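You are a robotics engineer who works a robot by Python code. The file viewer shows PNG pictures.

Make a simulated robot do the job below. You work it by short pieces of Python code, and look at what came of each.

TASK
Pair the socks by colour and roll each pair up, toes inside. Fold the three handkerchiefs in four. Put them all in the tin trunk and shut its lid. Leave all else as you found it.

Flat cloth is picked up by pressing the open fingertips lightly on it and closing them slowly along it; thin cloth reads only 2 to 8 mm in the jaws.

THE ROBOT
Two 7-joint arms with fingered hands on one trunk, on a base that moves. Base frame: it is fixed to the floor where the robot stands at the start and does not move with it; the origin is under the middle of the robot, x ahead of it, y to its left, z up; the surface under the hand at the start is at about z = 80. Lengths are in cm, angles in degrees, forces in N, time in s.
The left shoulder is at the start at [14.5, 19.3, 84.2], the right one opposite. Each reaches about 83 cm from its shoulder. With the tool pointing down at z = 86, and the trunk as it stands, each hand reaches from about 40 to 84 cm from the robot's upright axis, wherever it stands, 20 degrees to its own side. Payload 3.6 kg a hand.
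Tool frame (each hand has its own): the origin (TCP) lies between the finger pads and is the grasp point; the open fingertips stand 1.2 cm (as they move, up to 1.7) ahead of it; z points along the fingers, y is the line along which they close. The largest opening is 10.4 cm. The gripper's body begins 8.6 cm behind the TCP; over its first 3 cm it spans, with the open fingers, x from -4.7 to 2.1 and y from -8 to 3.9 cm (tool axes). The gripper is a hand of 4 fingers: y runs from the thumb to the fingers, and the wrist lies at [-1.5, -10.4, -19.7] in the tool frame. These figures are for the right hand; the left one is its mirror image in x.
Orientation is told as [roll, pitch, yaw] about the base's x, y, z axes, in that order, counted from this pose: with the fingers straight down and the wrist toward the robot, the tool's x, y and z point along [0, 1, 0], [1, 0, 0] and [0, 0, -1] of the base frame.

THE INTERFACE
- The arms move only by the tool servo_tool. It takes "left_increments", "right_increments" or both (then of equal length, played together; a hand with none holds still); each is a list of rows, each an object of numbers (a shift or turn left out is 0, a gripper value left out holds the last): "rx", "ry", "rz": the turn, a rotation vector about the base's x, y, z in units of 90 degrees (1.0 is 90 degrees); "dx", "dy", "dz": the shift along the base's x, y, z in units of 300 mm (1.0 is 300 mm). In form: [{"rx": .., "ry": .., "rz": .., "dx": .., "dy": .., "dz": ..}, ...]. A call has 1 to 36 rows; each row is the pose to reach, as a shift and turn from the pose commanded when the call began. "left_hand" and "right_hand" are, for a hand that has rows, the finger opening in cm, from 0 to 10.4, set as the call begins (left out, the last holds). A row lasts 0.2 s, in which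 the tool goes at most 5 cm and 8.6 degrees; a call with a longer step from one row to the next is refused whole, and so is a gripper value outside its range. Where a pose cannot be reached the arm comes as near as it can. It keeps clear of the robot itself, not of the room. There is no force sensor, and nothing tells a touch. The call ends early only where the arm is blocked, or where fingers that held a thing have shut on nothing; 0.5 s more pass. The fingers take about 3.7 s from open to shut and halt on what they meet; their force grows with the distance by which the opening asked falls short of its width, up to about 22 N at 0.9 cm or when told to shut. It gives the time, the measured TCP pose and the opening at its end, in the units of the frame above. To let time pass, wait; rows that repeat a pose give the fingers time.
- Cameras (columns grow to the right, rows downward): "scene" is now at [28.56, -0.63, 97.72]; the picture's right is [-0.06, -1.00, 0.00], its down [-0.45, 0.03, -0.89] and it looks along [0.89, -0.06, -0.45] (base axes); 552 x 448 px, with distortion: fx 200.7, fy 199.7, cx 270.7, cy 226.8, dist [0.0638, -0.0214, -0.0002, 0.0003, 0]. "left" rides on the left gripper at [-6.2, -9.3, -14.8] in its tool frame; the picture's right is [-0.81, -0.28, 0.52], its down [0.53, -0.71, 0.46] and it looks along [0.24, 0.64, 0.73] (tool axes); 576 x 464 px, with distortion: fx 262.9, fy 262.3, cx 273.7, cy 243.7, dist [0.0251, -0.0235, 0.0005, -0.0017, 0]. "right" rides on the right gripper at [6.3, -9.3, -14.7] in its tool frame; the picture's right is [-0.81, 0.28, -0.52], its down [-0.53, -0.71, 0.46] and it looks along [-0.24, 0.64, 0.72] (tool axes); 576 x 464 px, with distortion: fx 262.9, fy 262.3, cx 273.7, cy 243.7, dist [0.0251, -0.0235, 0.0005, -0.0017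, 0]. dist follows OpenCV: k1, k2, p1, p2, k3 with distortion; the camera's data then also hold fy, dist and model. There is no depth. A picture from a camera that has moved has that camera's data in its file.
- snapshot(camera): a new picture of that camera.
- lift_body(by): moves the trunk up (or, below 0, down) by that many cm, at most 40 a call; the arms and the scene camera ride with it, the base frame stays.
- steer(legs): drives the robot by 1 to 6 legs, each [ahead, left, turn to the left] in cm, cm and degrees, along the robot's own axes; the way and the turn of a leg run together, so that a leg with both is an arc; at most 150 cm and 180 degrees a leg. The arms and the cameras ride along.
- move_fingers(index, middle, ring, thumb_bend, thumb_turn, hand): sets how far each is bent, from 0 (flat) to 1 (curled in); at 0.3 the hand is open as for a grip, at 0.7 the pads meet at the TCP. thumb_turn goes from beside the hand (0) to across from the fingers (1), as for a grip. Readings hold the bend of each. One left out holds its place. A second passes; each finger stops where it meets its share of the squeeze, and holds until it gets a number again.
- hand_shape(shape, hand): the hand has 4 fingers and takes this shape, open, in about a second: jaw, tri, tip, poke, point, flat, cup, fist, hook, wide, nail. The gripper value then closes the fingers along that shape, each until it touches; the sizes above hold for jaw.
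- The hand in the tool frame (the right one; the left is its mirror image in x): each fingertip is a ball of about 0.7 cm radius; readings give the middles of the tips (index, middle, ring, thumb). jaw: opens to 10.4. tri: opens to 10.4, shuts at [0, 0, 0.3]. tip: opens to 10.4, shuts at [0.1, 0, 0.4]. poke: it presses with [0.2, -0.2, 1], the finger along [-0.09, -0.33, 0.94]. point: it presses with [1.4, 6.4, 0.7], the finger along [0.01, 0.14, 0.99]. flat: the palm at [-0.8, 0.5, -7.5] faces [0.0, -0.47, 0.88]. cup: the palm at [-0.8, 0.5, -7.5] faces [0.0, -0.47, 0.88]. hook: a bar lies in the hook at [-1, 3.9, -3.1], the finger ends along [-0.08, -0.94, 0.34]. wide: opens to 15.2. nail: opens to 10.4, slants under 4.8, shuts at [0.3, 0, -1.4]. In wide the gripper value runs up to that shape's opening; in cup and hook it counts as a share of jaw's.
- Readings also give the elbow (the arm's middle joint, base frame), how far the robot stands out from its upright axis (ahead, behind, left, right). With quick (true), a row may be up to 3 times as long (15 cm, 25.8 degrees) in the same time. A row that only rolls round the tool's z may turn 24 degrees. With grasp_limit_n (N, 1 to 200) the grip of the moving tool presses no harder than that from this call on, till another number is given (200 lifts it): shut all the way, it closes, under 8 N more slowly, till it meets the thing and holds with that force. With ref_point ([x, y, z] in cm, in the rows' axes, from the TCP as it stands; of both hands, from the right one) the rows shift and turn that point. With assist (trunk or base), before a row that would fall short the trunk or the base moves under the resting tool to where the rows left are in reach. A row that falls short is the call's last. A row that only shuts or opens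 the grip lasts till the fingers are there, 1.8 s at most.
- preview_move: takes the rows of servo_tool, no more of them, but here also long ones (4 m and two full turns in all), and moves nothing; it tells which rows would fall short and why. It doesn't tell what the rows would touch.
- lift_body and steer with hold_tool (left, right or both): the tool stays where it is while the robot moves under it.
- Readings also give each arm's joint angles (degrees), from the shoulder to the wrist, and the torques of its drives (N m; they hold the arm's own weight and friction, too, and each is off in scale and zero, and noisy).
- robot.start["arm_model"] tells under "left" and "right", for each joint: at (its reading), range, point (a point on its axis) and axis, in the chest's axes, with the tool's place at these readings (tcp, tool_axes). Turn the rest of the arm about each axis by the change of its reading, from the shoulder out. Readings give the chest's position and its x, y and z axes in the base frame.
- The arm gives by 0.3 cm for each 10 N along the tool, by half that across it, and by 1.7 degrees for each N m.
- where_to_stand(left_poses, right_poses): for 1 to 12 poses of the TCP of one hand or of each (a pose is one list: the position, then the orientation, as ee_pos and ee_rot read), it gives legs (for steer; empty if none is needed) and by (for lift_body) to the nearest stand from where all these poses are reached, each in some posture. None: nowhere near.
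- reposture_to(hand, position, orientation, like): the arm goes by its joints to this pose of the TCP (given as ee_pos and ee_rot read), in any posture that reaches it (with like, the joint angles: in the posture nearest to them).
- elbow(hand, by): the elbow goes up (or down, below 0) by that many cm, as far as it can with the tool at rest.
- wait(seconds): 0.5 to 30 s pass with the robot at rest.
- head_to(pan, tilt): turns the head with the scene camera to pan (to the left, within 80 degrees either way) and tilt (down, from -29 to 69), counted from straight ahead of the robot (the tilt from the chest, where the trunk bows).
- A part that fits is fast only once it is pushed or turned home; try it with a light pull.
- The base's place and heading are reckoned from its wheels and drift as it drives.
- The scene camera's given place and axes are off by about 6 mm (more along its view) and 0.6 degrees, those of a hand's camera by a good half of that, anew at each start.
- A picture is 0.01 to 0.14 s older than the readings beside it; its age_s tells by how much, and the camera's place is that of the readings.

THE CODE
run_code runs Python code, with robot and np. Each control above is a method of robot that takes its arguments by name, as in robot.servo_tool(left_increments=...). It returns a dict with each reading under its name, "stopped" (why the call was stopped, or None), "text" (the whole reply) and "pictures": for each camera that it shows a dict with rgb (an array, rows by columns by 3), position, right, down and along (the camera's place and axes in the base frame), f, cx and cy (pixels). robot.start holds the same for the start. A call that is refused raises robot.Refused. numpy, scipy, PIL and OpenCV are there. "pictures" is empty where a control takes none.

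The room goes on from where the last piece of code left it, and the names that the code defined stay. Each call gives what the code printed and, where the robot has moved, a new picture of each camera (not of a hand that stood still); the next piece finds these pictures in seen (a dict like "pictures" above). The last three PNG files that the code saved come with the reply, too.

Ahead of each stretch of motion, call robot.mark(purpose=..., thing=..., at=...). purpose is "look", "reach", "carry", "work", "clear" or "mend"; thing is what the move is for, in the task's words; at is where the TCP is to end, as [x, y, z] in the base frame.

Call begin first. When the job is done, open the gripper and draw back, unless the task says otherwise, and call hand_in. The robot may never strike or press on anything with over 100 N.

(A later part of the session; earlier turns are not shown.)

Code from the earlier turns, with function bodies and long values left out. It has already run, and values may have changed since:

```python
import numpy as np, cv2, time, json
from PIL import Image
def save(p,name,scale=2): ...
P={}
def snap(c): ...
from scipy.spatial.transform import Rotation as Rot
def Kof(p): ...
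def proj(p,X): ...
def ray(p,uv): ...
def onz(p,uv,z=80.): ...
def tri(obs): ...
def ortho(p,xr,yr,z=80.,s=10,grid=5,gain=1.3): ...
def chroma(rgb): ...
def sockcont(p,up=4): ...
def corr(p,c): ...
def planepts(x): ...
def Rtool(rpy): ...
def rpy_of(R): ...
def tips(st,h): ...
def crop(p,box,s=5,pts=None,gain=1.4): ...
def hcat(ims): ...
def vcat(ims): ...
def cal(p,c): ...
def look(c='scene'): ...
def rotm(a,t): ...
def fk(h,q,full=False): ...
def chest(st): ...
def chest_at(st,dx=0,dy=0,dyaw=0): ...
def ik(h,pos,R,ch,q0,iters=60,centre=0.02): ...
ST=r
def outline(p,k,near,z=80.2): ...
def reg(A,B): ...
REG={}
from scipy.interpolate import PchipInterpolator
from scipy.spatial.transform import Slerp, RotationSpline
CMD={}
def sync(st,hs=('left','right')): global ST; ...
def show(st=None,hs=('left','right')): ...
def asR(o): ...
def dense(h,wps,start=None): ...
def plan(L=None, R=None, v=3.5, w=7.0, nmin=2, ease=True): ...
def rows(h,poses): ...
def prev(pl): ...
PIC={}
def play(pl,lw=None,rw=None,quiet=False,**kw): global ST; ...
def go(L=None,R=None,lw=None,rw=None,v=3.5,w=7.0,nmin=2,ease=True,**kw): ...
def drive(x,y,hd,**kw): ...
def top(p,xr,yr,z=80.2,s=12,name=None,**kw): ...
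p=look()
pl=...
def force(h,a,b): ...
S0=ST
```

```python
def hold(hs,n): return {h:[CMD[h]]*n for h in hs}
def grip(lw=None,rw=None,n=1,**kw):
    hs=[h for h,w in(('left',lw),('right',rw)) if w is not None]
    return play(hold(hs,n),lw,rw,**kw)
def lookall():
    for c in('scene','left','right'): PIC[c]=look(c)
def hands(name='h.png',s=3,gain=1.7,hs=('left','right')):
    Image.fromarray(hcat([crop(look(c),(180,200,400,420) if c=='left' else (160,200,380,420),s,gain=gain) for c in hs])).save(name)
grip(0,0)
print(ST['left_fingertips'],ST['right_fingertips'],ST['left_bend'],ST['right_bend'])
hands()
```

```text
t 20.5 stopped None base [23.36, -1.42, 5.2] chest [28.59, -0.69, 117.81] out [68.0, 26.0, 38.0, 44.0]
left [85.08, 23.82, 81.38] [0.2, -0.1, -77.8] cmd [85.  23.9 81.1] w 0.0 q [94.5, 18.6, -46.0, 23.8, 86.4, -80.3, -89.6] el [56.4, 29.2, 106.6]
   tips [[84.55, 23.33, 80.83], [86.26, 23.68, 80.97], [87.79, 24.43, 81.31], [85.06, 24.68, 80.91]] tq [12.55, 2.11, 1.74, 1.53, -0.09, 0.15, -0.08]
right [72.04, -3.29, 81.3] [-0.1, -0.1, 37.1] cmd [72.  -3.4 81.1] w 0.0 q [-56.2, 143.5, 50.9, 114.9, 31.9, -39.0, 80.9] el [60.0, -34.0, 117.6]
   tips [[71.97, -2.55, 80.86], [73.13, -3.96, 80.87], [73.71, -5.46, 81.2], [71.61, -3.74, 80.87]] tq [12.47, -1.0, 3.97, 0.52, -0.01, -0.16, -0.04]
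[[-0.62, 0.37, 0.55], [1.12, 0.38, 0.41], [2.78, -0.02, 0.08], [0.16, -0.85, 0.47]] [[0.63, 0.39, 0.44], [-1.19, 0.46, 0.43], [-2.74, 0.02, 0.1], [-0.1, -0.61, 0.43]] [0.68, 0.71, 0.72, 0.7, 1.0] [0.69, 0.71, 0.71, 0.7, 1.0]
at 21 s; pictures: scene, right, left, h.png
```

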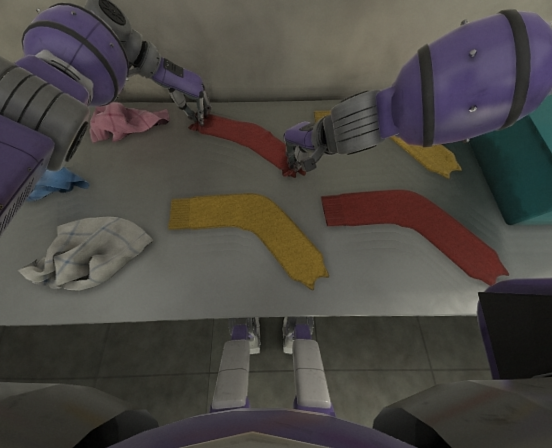

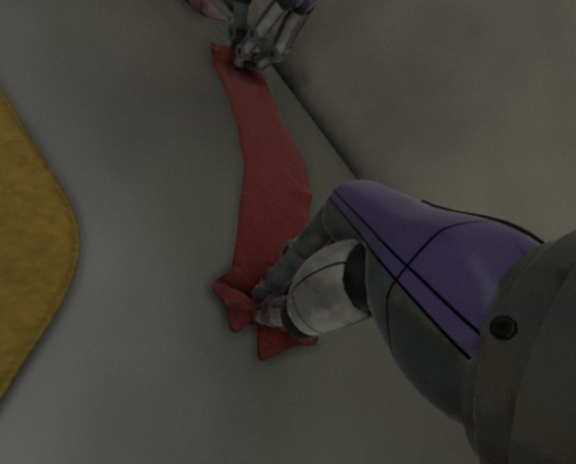

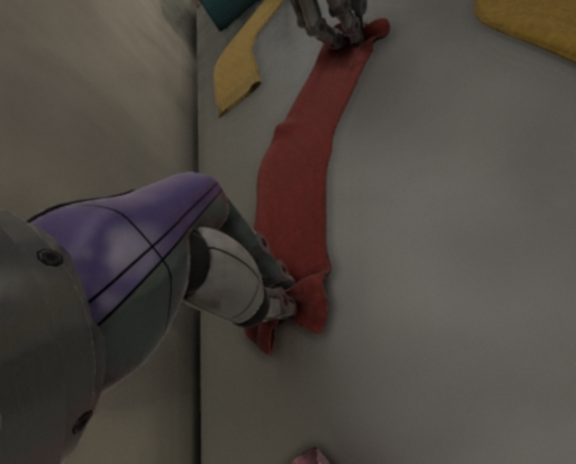

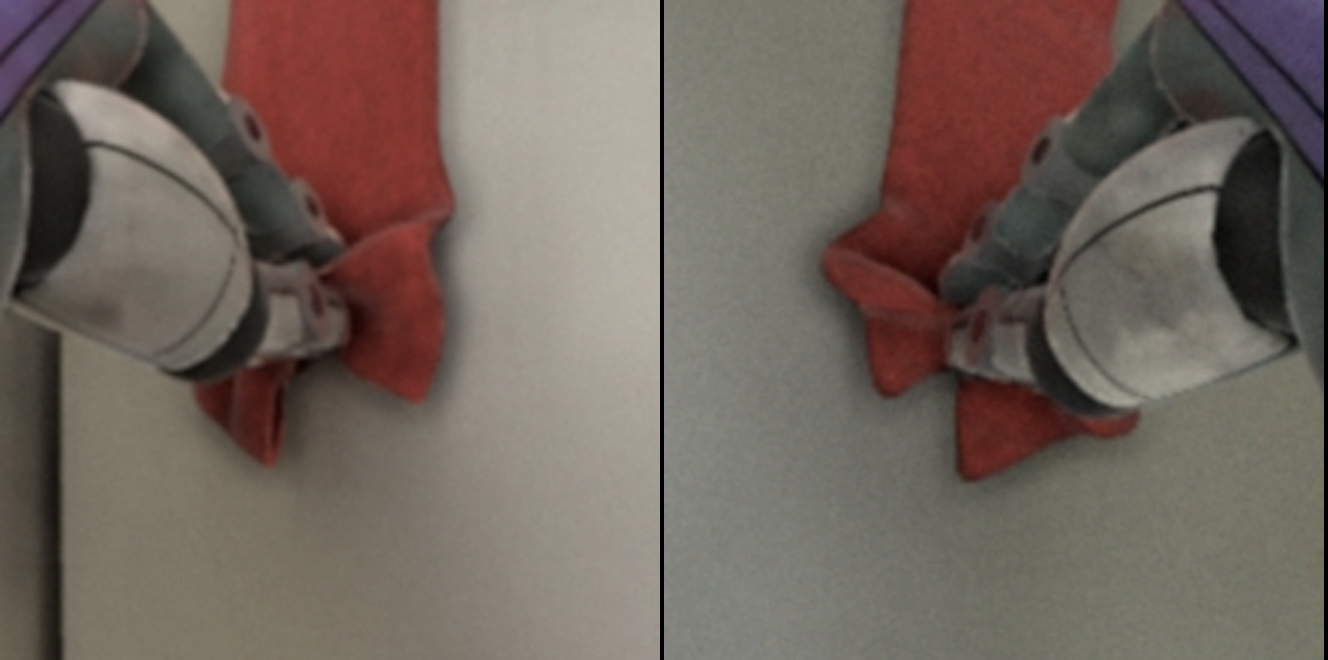

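```python
robot.mark(purpose='carry',thing='red sock',at=[60,-15,82])
pl=plan(L=[((84.3,22.6,85),[0,0,-78]),((74,12,93),[0,0,-75])],R=[((72.4,-2.6,85),[0,0,37]),((63.5,-13.5,93),[0,0,40])],v=3)
if prev(pl): play(pl)
hands()
```

```text
10 rows: every row is in reach
left fingertips at the last pose, as now bent (base frame): [[73.6, 11.5, 92.5], [75.2, 11.9, 92.6], [76.7, 12.7, 92.9], [73.9, 12.9, 92.6]]
right fingertips at the last pose, as now bent (base frame): [[63.5, -12.8, 92.5], [64.6, -14.1, 92.6], [65.3, -15.6, 92.9], [63.1, -14.0, 92.6]]
t 23.0 stopped None base [23.36, -1.41, 5.2] chest [28.66, -0.66, 117.84] out [57.0, 26.0, 44.0, 54.0]
left [74.04, 11.99, 92.98] [0.0, -0.1, -74.9] cmd [74. 12. 93.] w 0.0 q [82.3, 36.0, -45.3, 96.3, 83.5, -81.5, -34.1] el [49.8, 37.3, 103.1]
   tips [[73.54, 11.47, 92.43], [75.22, 11.91, 92.57], [76.72, 12.73, 92.9], [73.97, 12.85, 92.51]] tq [12.04, 2.54, 6.51, 1.77, 0.64, 0.35, 0.01]
right [63.5, -13.47, 92.99] [0.2, 0.0, 40.1] cmd [ 63.5 -13.5  93. ] w 0.0 q [-22.2, 114.2, 34.7, 142.7, 52.5, -40.1, 55.6] el [47.1, -46.2, 124.2]
   tips [[63.39, -12.74, 92.55], [64.62, -14.08, 92.56], [65.28, -15.55, 92.88], [63.12, -13.91, 92.69]] tq [9.48, 4.43, 4.92, 0.14, -0.16, 0.28, -0.03]
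at 23 s; pictures: scene, right, left, h.png
```

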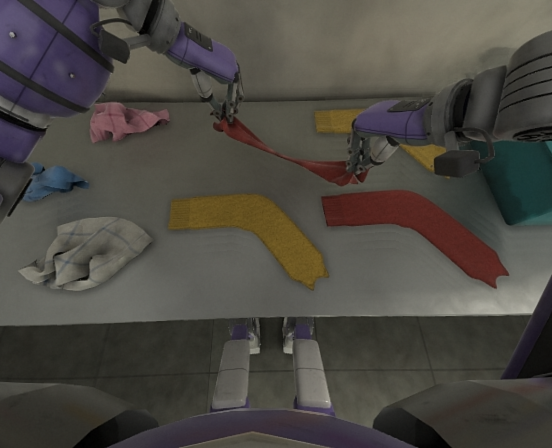

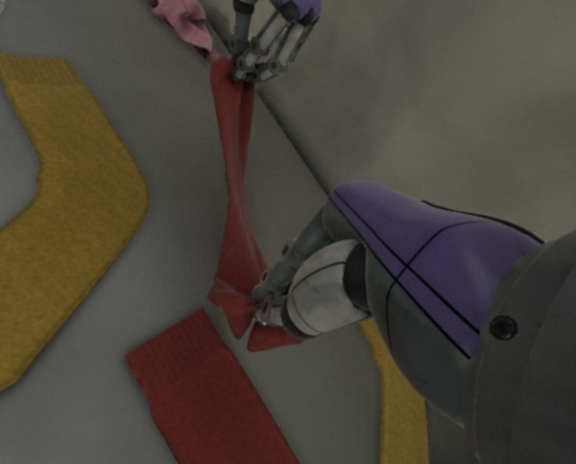

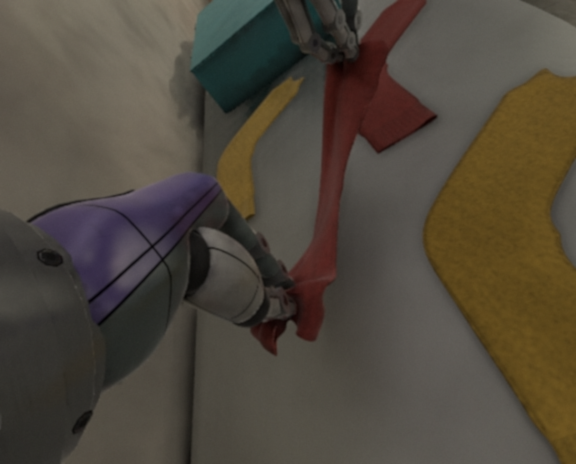

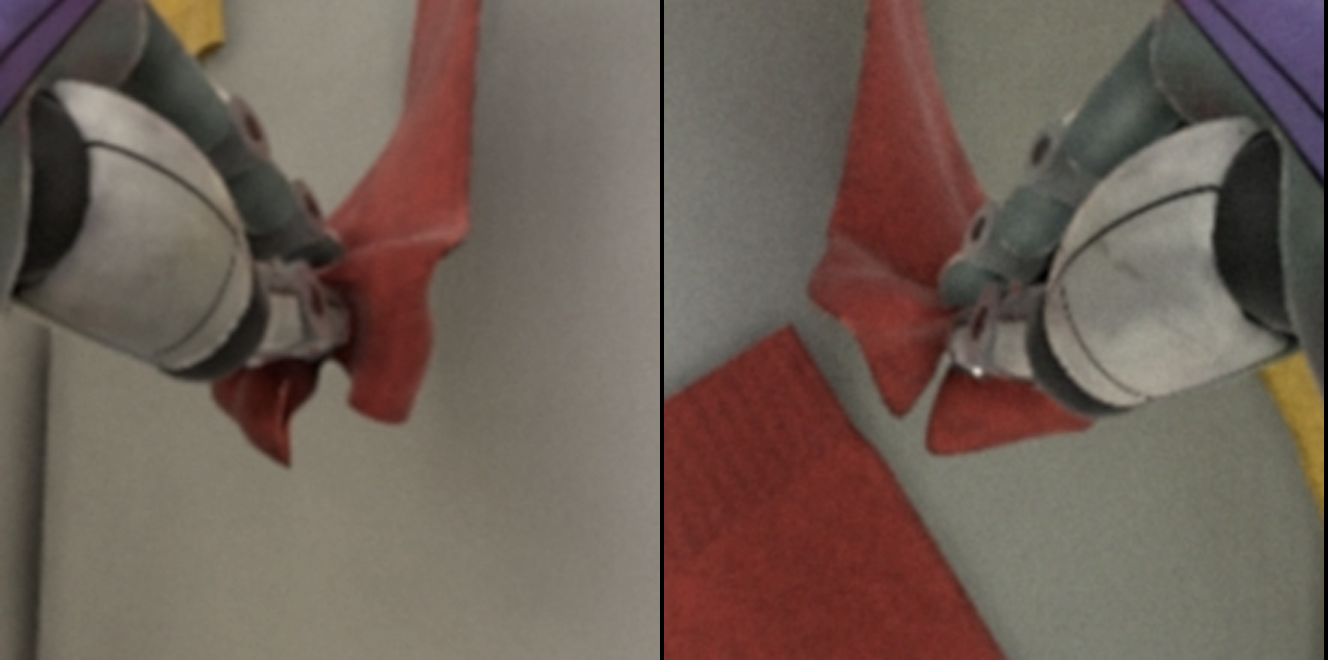

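```python
show()
lookall()
Image.fromarray(crop(PIC['scene'],(190,90,400,220),6,gain=1.7)).save('a.png')
Image.fromarray(hcat([crop(PIC['left'],(230,0,450,370),3,gain=1.7),crop(PIC['right'],(130,20,350,390),3,gain=1.7)])).save('b.png')
```

```text
t 23.0 stopped None base [23.36, -1.41, 5.2] chest [28.66, -0.66, 117.84] out [57.0, 26.0, 44.0, 54.0]
left [74.04, 11.99, 92.98] [0.0, -0.1, -74.9] cmd [74. 12. 93.] w 0.0 q [82.3, 36.0, -45.3, 96.3, 83.5, -81.5, -34.1] el [49.8, 37.3, 103.1]
   tips [[73.54, 11.47, 92.43], [75.22, 11.91, 92.57], [76.72, 12.73, 92.9], [73.97, 12.85, 92.51]] tq [12.04, 2.54, 6.51, 1.77, 0.64, 0.35, 0.01]
right [63.5, -13.47, 92.99] [0.2, 0.0, 40.1] cmd [ 63.5 -13.5  93. ] w 0.0 q [-22.2, 114.2, 34.7, 142.7, 52.5, -40.1, 55.6] el [47.1, -46.2, 124.2]
   tips [[63.39, -12.74, 92.55], [64.62, -14.08, 92.56], [65.28, -15.55, 92.88], [63.12, -13.91, 92.69]] tq [9.48, 4.43, 4.92, 0.14, -0.16, 0.28, -0.03]
at 23 s; pictures: a.png, b.png
```

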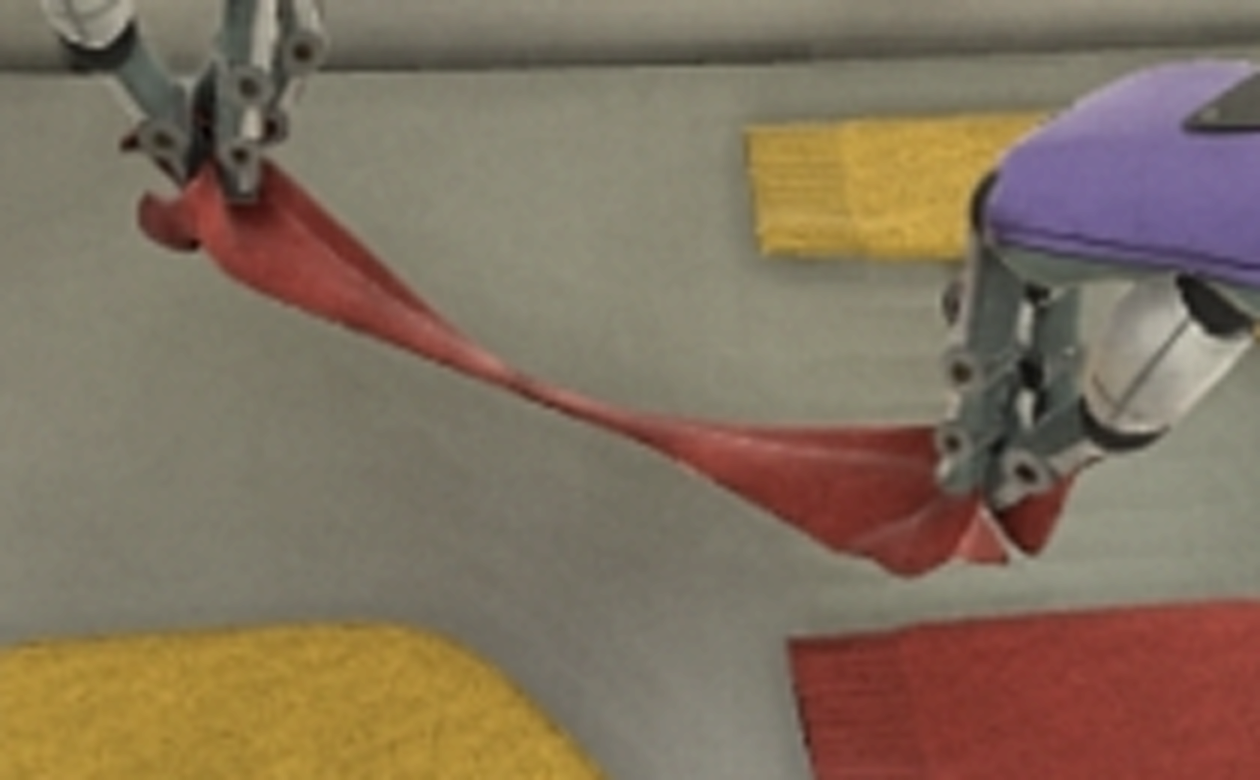

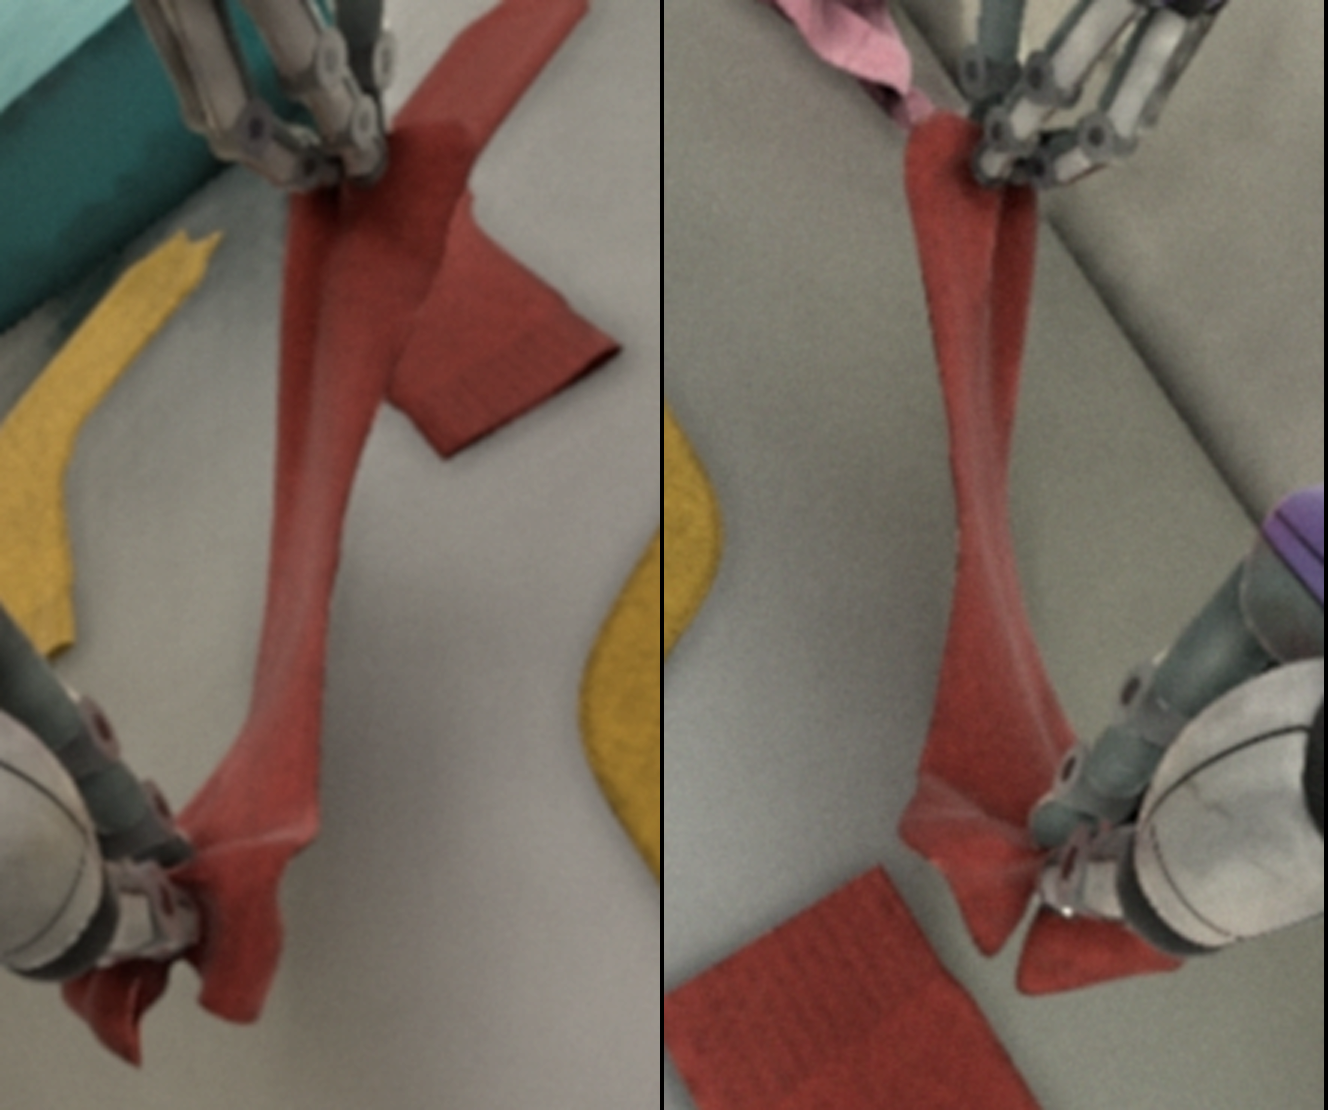

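```python
Rr,tr=REG['rf']
for q in[(85.6,21),(74.3,-1.6),(90,5.5)]: print(Rr@np.array(q)+tr)
robot.mark(purpose='carry',thing='red sock',at=[61.5,-17,82])
drive(11,-25,5)
p=look();top(p,(30,100),(-65,25),name='a.png')
```

```text
[ 61.08976763 -17.46884187]
[ 52.20013611 -41.1209972 ]
[ 67.07708048 -32.42752112]
t 25.8 stopped None base [11.14, -24.58, 4.9] chest [16.38, -23.87, 117.84] out [57.0, 26.0, 44.0, 54.0]
left [61.83, -11.38, 92.98] [0.0, -0.2, -75.2] cmd [ 61.83 -11.38  92.98] w 0.0 q [82.3, 36.0, -45.3, 96.2, 83.5, -81.5, -34.2] el [37.6, 14.0, 103.1]
   tips [[61.33, -11.9, 92.43], [63.01, -11.46, 92.57], [64.51, -10.65, 92.9], [61.77, -10.52, 92.51]] tq [11.41, 2.48, 6.4, 1.65, 0.67, 0.36, 0.0]
right [51.24, -36.81, 92.99] [0.1, 0.1, 39.9] cmd [ 51.24 -36.81  92.99] w 0.0 q [-22.2, 114.4, 34.7, 142.6, 52.6, -40.1, 55.6] el [34.7, -69.5, 124.3]
   tips [[51.13, -36.08, 92.55], [52.36, -37.43, 92.56], [53.01, -38.9, 92.89], [50.86, -37.24, 92.69]] tq [9.05, 4.52, 5.11, 0.09, -0.19, 0.3, 0.04]
at 26 s; pictures: scene, right, left, a.png
```

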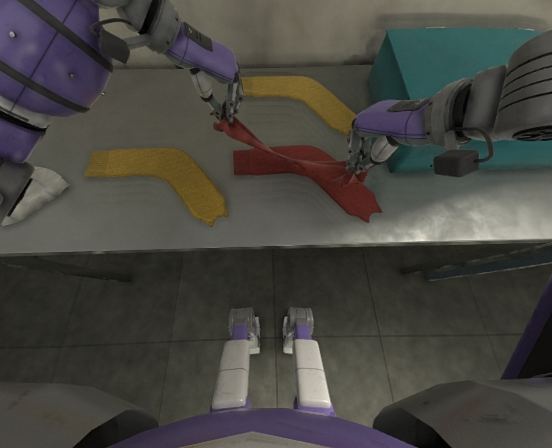

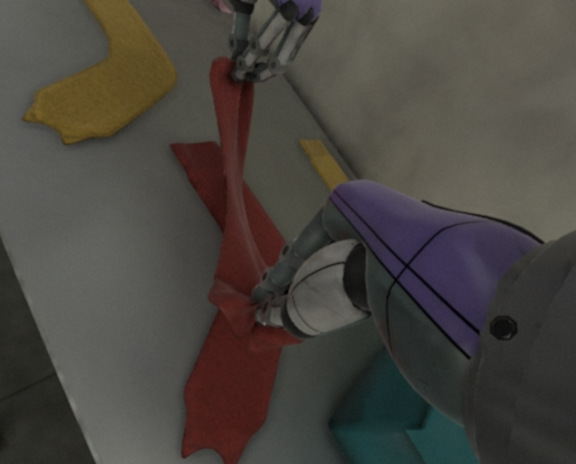

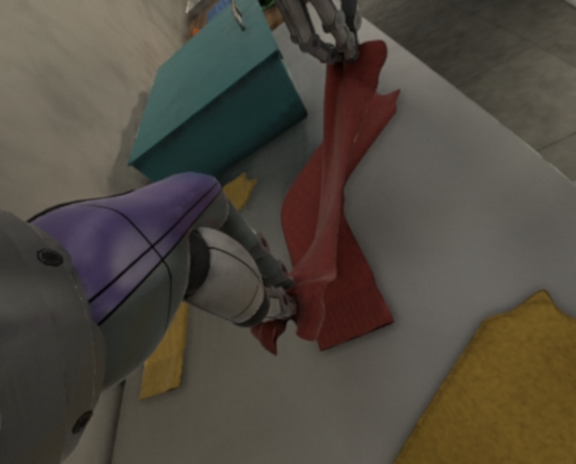

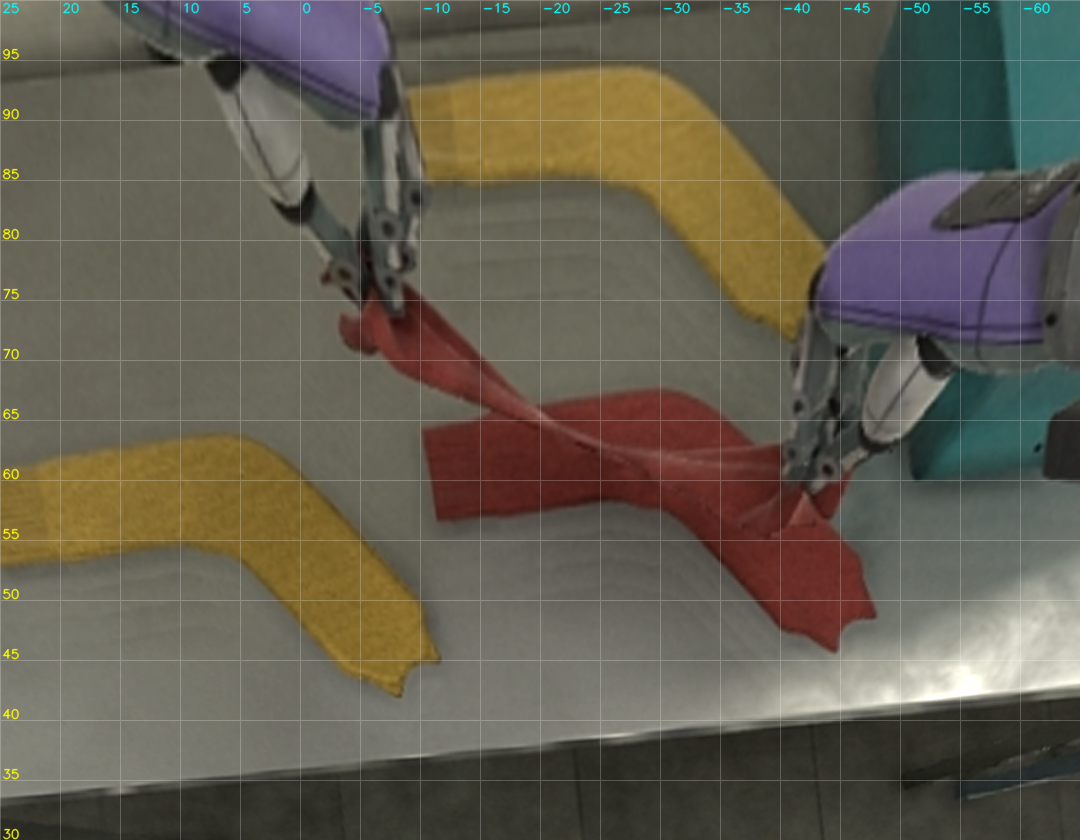

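```python
Lt=np.array([60.95,-16.7]);Rt_=np.array([51.8,-41.1]);nrm=np.array([.94,-.35])
prof=[(5.3,92.0),(3.6,89),(1.5,85.5),(0,82.3)]
pl=plan(L=[((*(Lt+o*nrm),z),[0,0,-72]) for o,z in prof],R=[((*(Rt_+o*nrm),z),[0,0,43]) for o,z in prof],v=2)
if prev(pl): play(pl)
lookall()
top(PIC['scene'],(35,80),(-60,0),s=18,name='a.png',z=80.5)
```

```text
12 rows: every row is in reach
left fingertips at the last pose, as now bent (base frame): [[60.5, -17.3, 81.8], [62.1, -16.8, 81.9], [63.5, -15.9, 82.2], [60.8, -15.9, 81.9]]
right fingertips at the last pose, as now bent (base frame): [[51.7, -40.4, 81.8], [52.8, -41.7, 81.9], [53.6, -43.1, 82.2], [51.4, -41.6, 82.0]]
t 29.4 stopped None base [11.12, -24.61, 4.9] chest [16.35, -23.96, 117.84] out [55.0, 26.0, 41.0, 56.0]
left [60.91, -16.76, 82.3] [0.1, -0.1, -72.1] cmd [ 60.95 -16.7   82.3 ] w 0.0 q [72.4, 30.2, -51.4, 94.1, 70.9, -69.4, -32.2] el [36.1, 10.9, 98.1]
   tips [[60.43, -17.3, 81.75], [62.09, -16.78, 81.89], [63.55, -15.89, 82.22], [60.8, -15.9, 81.83]] tq [10.97, 1.45, 5.8, 2.47, 0.57, 0.34, 0.03]
right [51.73, -41.19, 82.32] [0.2, -0.2, 43.1] cmd [ 51.8 -41.1  82.3] w 0.0 q [-44.2, 109.0, 34.9, 131.3, 32.9, -28.0, 52.2] el [34.1, -70.8, 118.2]
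   tips [[51.58, -40.46, 81.88], [52.88, -41.74, 81.89], [53.62, -43.18, 82.21], [51.38, -41.64, 82.02]] tq [8.72, 1.64, 5.31, 1.84, -0.21, 0.36, 0.08]
at 29 s; pictures: scene, right, left, a.png
```

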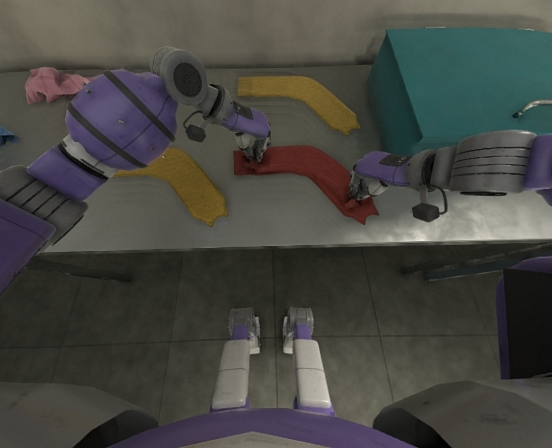

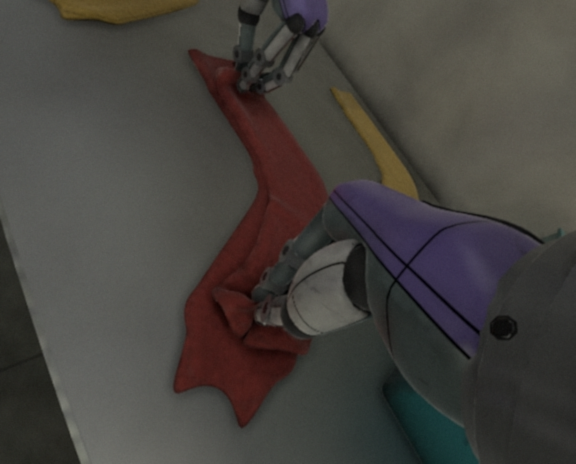

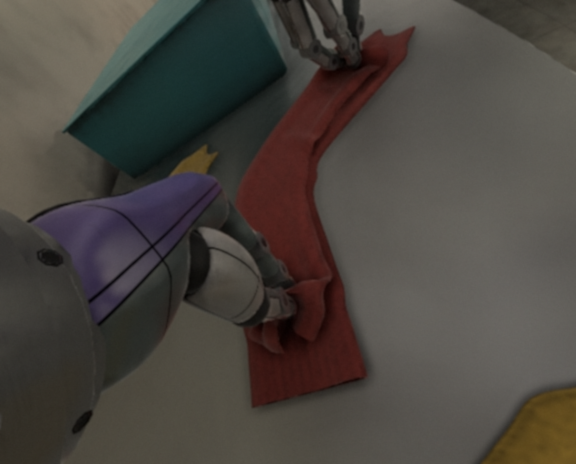

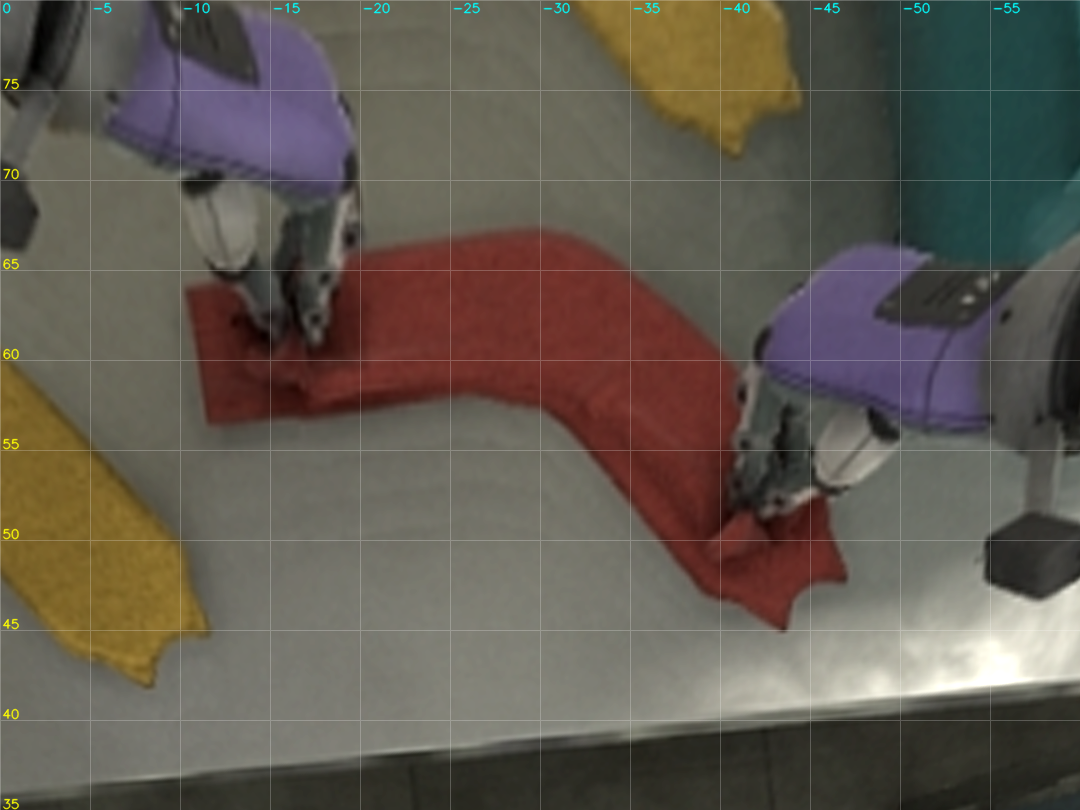

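```python
robot.mark(purpose='clear',thing='red sock',at=[60,-14,86])
def tool(h,d): p_,R_=CMD[h];return p_+R_@np.array(d,float)
a=tool('left',(0,-2.4,0))-0.5*np.array([*nrm,0]);b=tool('right',(0,-2.4,0))-0.5*np.array([*nrm,0])
go(L=[(a,None)],R=[(b,None)],lw=4.5,rw=4.5,nmin=9,ease=False)
go(L=[(a+[0,0.5,4],None)],R=[(b+[-.4,-.4,4],None)],v=2)
lookall()
top(PIC['scene'],(35,80),(-60,0),s=18,name='a.png',z=80.5)
hands()
```

```text
t 31.6 stopped None base [11.12, -24.61, 4.9] chest [16.35, -23.96, 117.84] out [54.0, 26.0, 43.0, 57.0]
left [59.71, -14.3, 82.34] [0.0, -0.1, -72.0] cmd [ 59.74 -14.24  82.3 ] w 4.52 q [70.4, 34.6, -49.8, 97.4, 72.9, -69.4, -33.4] el [34.6, 12.9, 98.2]
   tips [[60.09, -17.29, 81.93], [61.69, -16.8, 81.97], [63.27, -16.33, 82.42], [58.76, -11.32, 82.04]] tq [10.59, 2.5, 5.97, 2.61, 0.6, 0.3, 0.0]
right [49.57, -42.6, 82.35] [0.2, -0.2, 43.1] cmd [ 49.57 -42.56  82.3 ] w 4.56 q [-40.8, 102.8, 30.6, 134.5, 33.5, -28.5, 46.8] el [31.0, -72.2, 117.6]
   tips [[51.29, -40.11, 81.94], [52.48, -41.4, 81.95], [53.63, -42.62, 82.33], [47.36, -44.66, 82.04]] tq [8.05, 2.49, 4.69, 2.28, -0.07, 0.5, -0.03]
t 33.1 stopped None base [11.12, -24.61, 4.9] chest [16.37, -23.96, 117.81] out [55.0, 26.0, 44.0, 57.0]
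left [59.73, -13.8, 86.32] [0.1, -0.1, -72.0] cmd [ 59.74 -13.74  86.3 ] w 4.52 q [74.3, 36.3, -49.1, 100.6, 75.7, -72.8, -30.1] el [35.4, 13.8, 100.0]
   tips [[60.11, -16.79, 85.9], [61.63, -16.25, 85.99], [63.29, -15.83, 86.4], [58.78, -10.82, 86.02]] tq [10.35, 2.25, 6.39, 1.37, 0.62, 0.37, -0.06]
right [49.13, -43.03, 86.3] [0.2, -0.2, 43.1] cmd [ 49.17 -42.96  86.3 ] w 4.56 q [-26.3, 95.7, 25.7, 139.0, 50.1, -34.7, 31.2] el [27.5, -73.4, 117.3]
   tips [[50.85, -40.54, 85.89], [52.04, -41.83, 85.9], [53.19, -43.05, 86.28], [46.92, -45.09, 85.99]] tq [6.95, 4.65, 4.78, 2.13, -0.03, 0.48, -0.01]
at 33 s; pictures: scene, right, left, a.png, h.png
```

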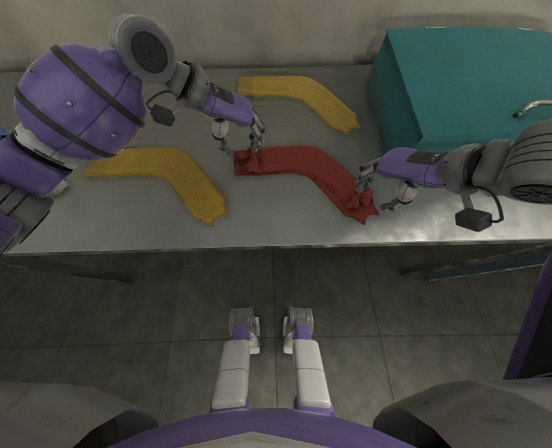

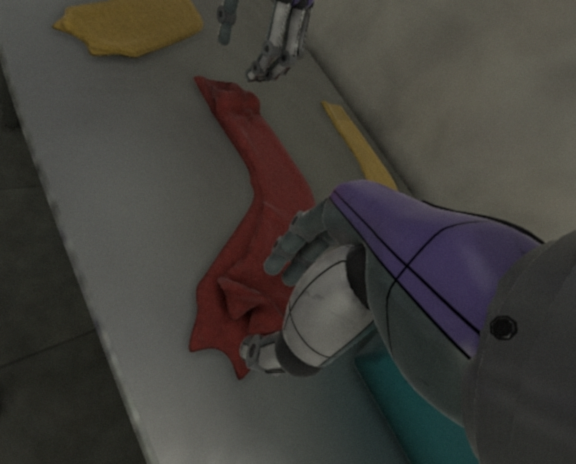

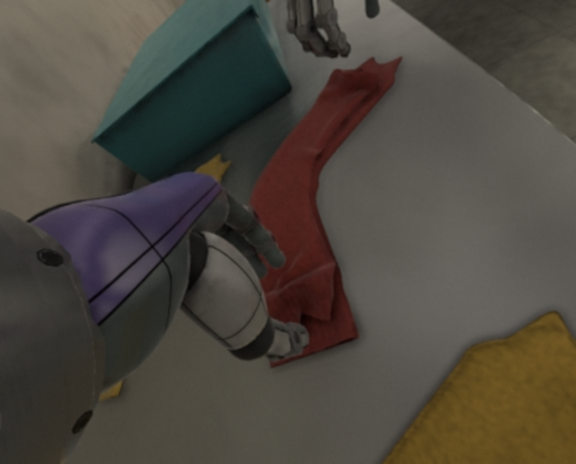

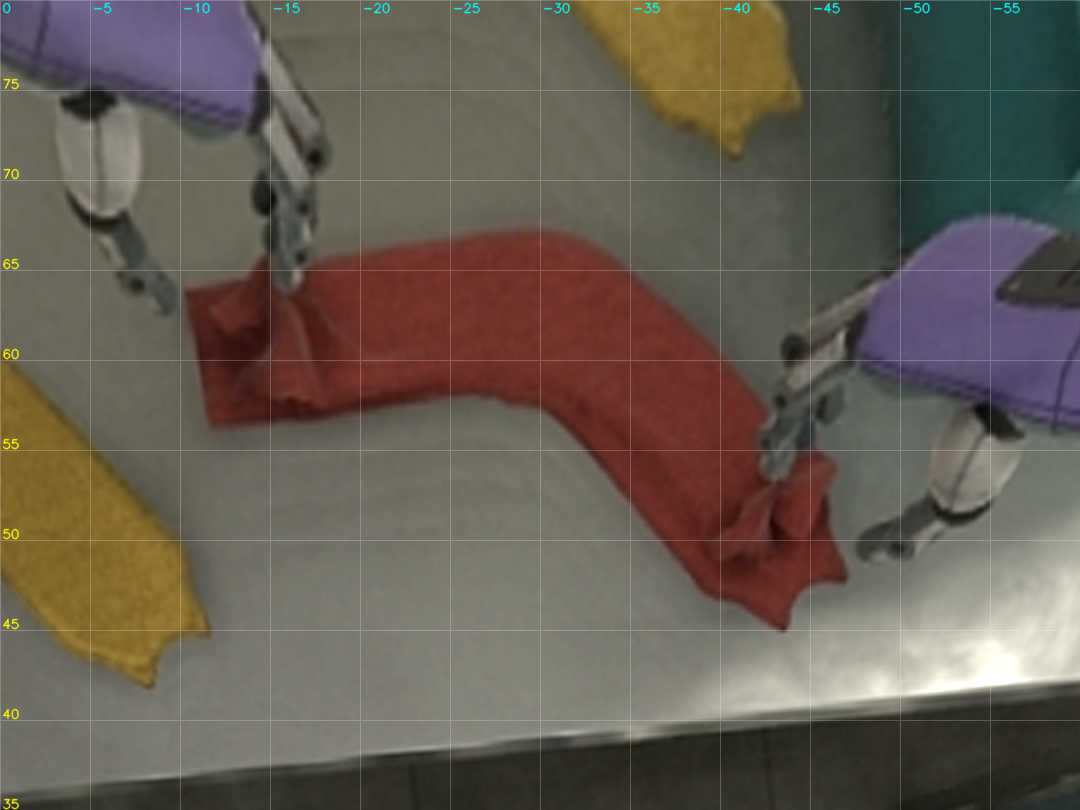

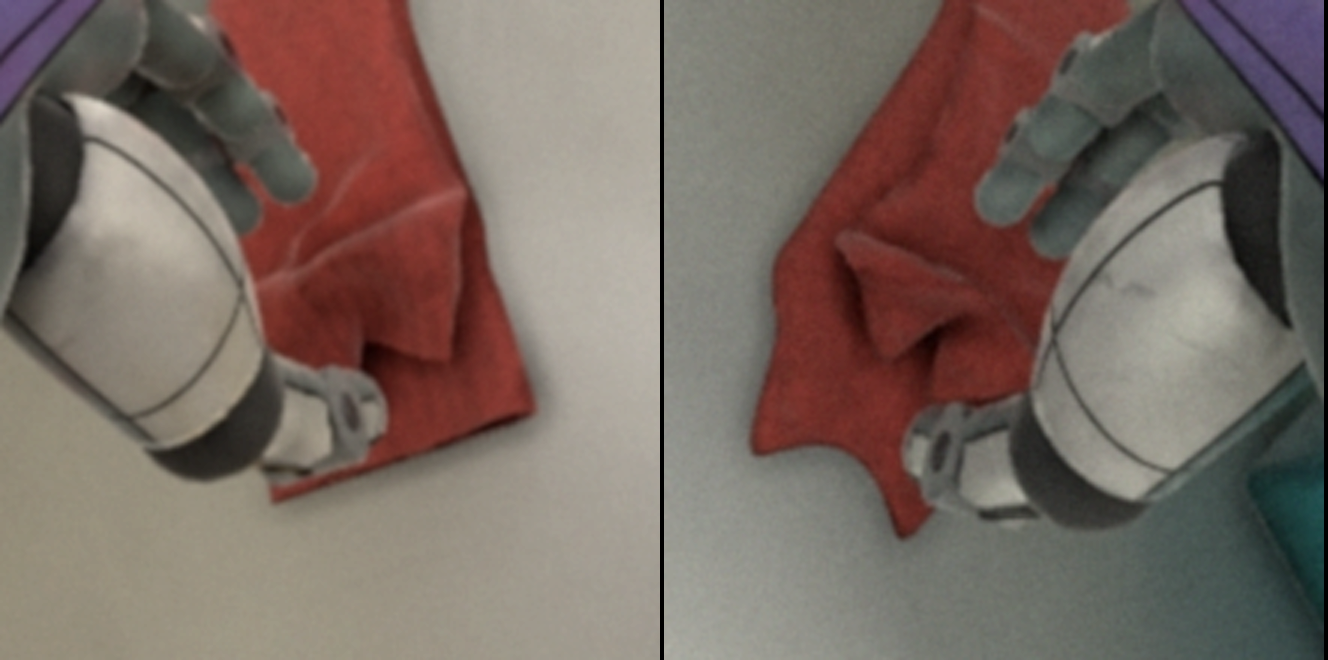

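```python
def local(p,o,hd,sr,tr,z=80.5,s=30,gain=1.7):
    # view from above; up = heading hd (s), left = t
    u=np.array([np.cos(np.radians(hd)),np.sin(np.radians(hd))]);n=np.array([-u[1],u[0]])
    ss=sr[1]-np.arange(int((sr[1]-sr[0])*s))/s;tt=tr[1]-np.arange(int((tr[1]-tr[0])*s))/s
    S,T=np.meshgrid(ss,tt,indexing='ij')
    X=np.stack([o[0]+S*u[0]+T*n[0],o[1]+S*u[1]+T*n[1],np.full(S.shape,z)],-1).reshape(-1,3)
    uv=proj(p,X).astype(np.float32)
    im=cv2.remap(p['rgb'],uv[:,0].reshape(S.shape),uv[:,1].reshape(S.shape),cv2.INTER_CUBIC)
    im=np.clip(im*float(gain),0,255).astype(np.uint8);ov=im.copy()
    for a in range(int(np.ceil(sr[0]/2))*2,int(sr[1])+1,2):
        v=int((sr[1]-a)*s);cv2.line(ov,(0,v),(im.shape[1],v),(255,255,255),1)
    for a in range(int(np.ceil(tr[0]/2))*2,int(tr[1])+1,2):
        v=int((tr[1]-a)*s);cv2.line(ov,(v,0),(v,im.shape[0]),(255,255,255),1)
    im=cv2.addWeighted(ov,.15,im,.85,0)
    for a in range(int(np.ceil(sr[0]/2))*2,int(sr[1])+1,2): cv2.putText(im,str(a),(2,int((sr[1]-a)*s)-2),0,.42,(255,255,0),1,cv2.LINE_AA)
    for a in range(int(np.ceil(tr[0]/2))*2,int(tr[1])+1,2): cv2.putText(im,str(a),(int((tr[1]-a)*s)+2,12),0,.42,(0,255,255),1,cv2.LINE_AA)
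    return im
O=np.array([47.8,-44.6]);HD=44
Image.fromarray(hcat([local(PIC[c],O,HD,(-4,24),(-8,8),s=28) for c in('scene','right','left')])).save('a.png')
```

```text
at 33 s; pictures: a.png
```

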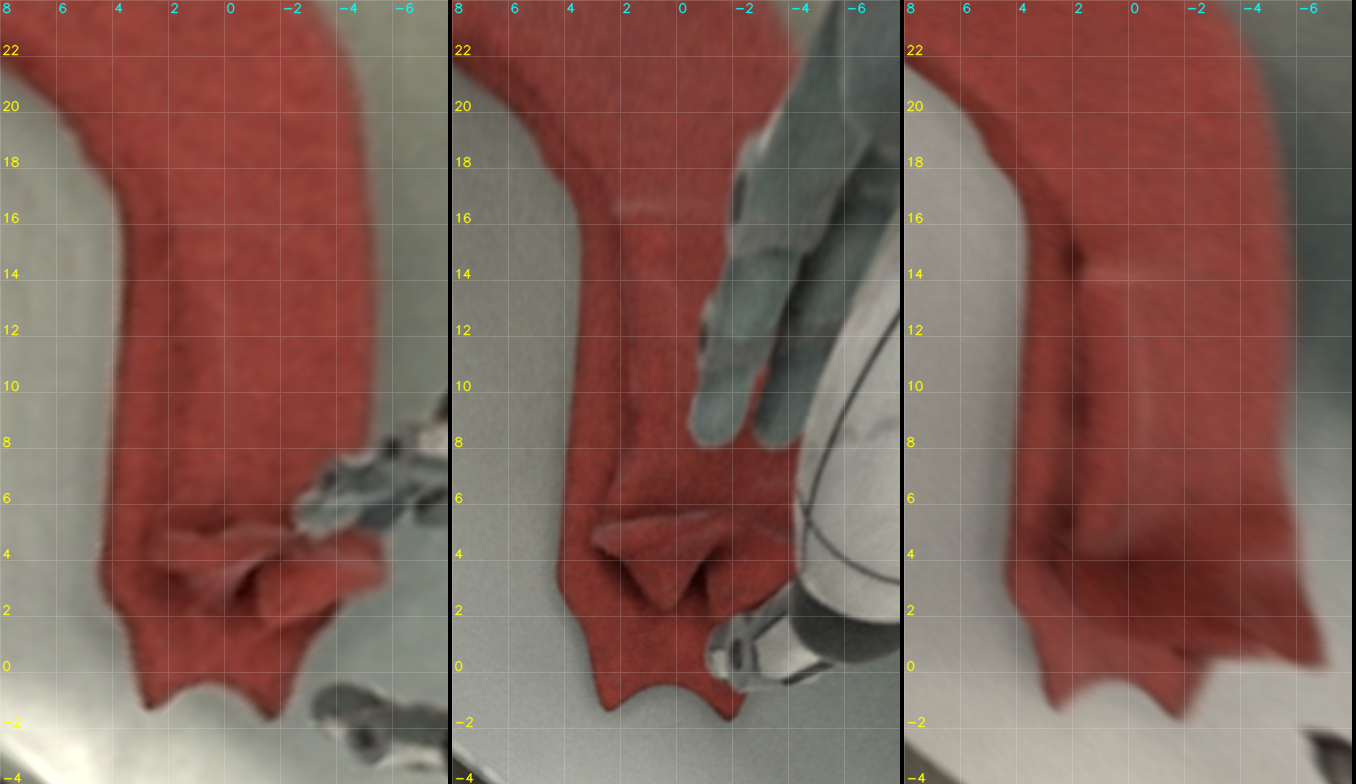

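```python
def PS(s,t,z,phi=0,o=None,hd=None,roll=0):
    o=O if o is None else o;hd=HD if hd is None else hd
    u=np.array([np.cos(np.radians(hd)),np.sin(np.radians(hd))]);n=np.array([-u[1],u[0]])
    return (np.array([*(o+s*u+t*n),z]),Rtool([roll,phi,hd]))
print(prev(plan(R=[PS(3.3,0,81.3,-2),PS(6,0,81.3,-2),PS(8,0,84,25),PS(11,0,83,55)])))
robot.mark(purpose='reach',thing='toes of the red pair',at=PS(3.3,0,81.3)[0].tolist())
go(R=[PS(3.3,0,83.5,-2),PS(3.3,0,81.3,-2)],rw=4.8,v=1.8)
hands('a.png',hs=('right',))
robot.mark(purpose='work',thing='red pair',at=PS(5.3,0,81.3)[0].tolist())
go(R=[PS(5.4,0,81.3,-2)],rw=0,nmin=9,ease=False)
hands('b.png',hs=('right',))
Image.fromarray(crop(look('left'),(250,0,450,200),5,gain=1.7)).save('c.png')
```

```text
13 rows: right hand would fall short: row 13 (row 13: joint 1, 2 at its end (1 is at the shoulder); short by 0.6 cm and 4.0 degrees; another posture of the arm reaches the last pose; with assist the robot looks for a place from which the rows are in reach)
right fingertips at the last pose, as now bent (base frame): [[56.3, -35.6, 80.3], [57.5, -36.8, 80.3], [58.9, -37.8, 80.5], [54.2, -38.4, 85.4]]
False
t 34.4 stopped None base [11.12, -24.61, 4.9] chest [16.35, -23.95, 117.82] out [54.0, 26.0, 44.0, 56.0]
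right [50.17, -42.33, 81.37] [0.0, -2.3, 44.0] cmd [ 50.17 -42.31  81.3 ] w 4.77 q [-45.1, 103.7, 32.5, 132.4, 26.9, -25.2, 51.2] el [31.6, -72.0, 117.1]
   tips [[51.87, -39.8, 81.07], [53.14, -40.97, 81.16], [54.31, -42.14, 81.58], [47.88, -44.53, 80.89]] tq [7.21, 2.09, 4.34, 1.93, -0.08, 0.35, -0.02]
t 36.6 stopped None base [11.12, -24.61, 4.9] chest [16.33, -23.95, 117.82] out [54.0, 26.0, 44.0, 56.0]
right [51.68, -40.85, 81.49] [0.1, -2.3, 43.9] cmd [ 51.68 -40.85  81.3 ] w 0.0 q [-47.9, 108.5, 36.3, 130.7, 25.8, -25.9, 56.1] el [34.0, -70.9, 117.4]
   tips [[51.69, -39.97, 81.06], [52.92, -41.24, 81.02], [53.72, -42.83, 81.31], [50.88, -41.53, 80.98]] tq [7.61, 1.5, 3.01, 1.83, 0.12, -0.01, -0.06]
at 37 s; pictures: scene, right, a.png, b.png, c.png
```

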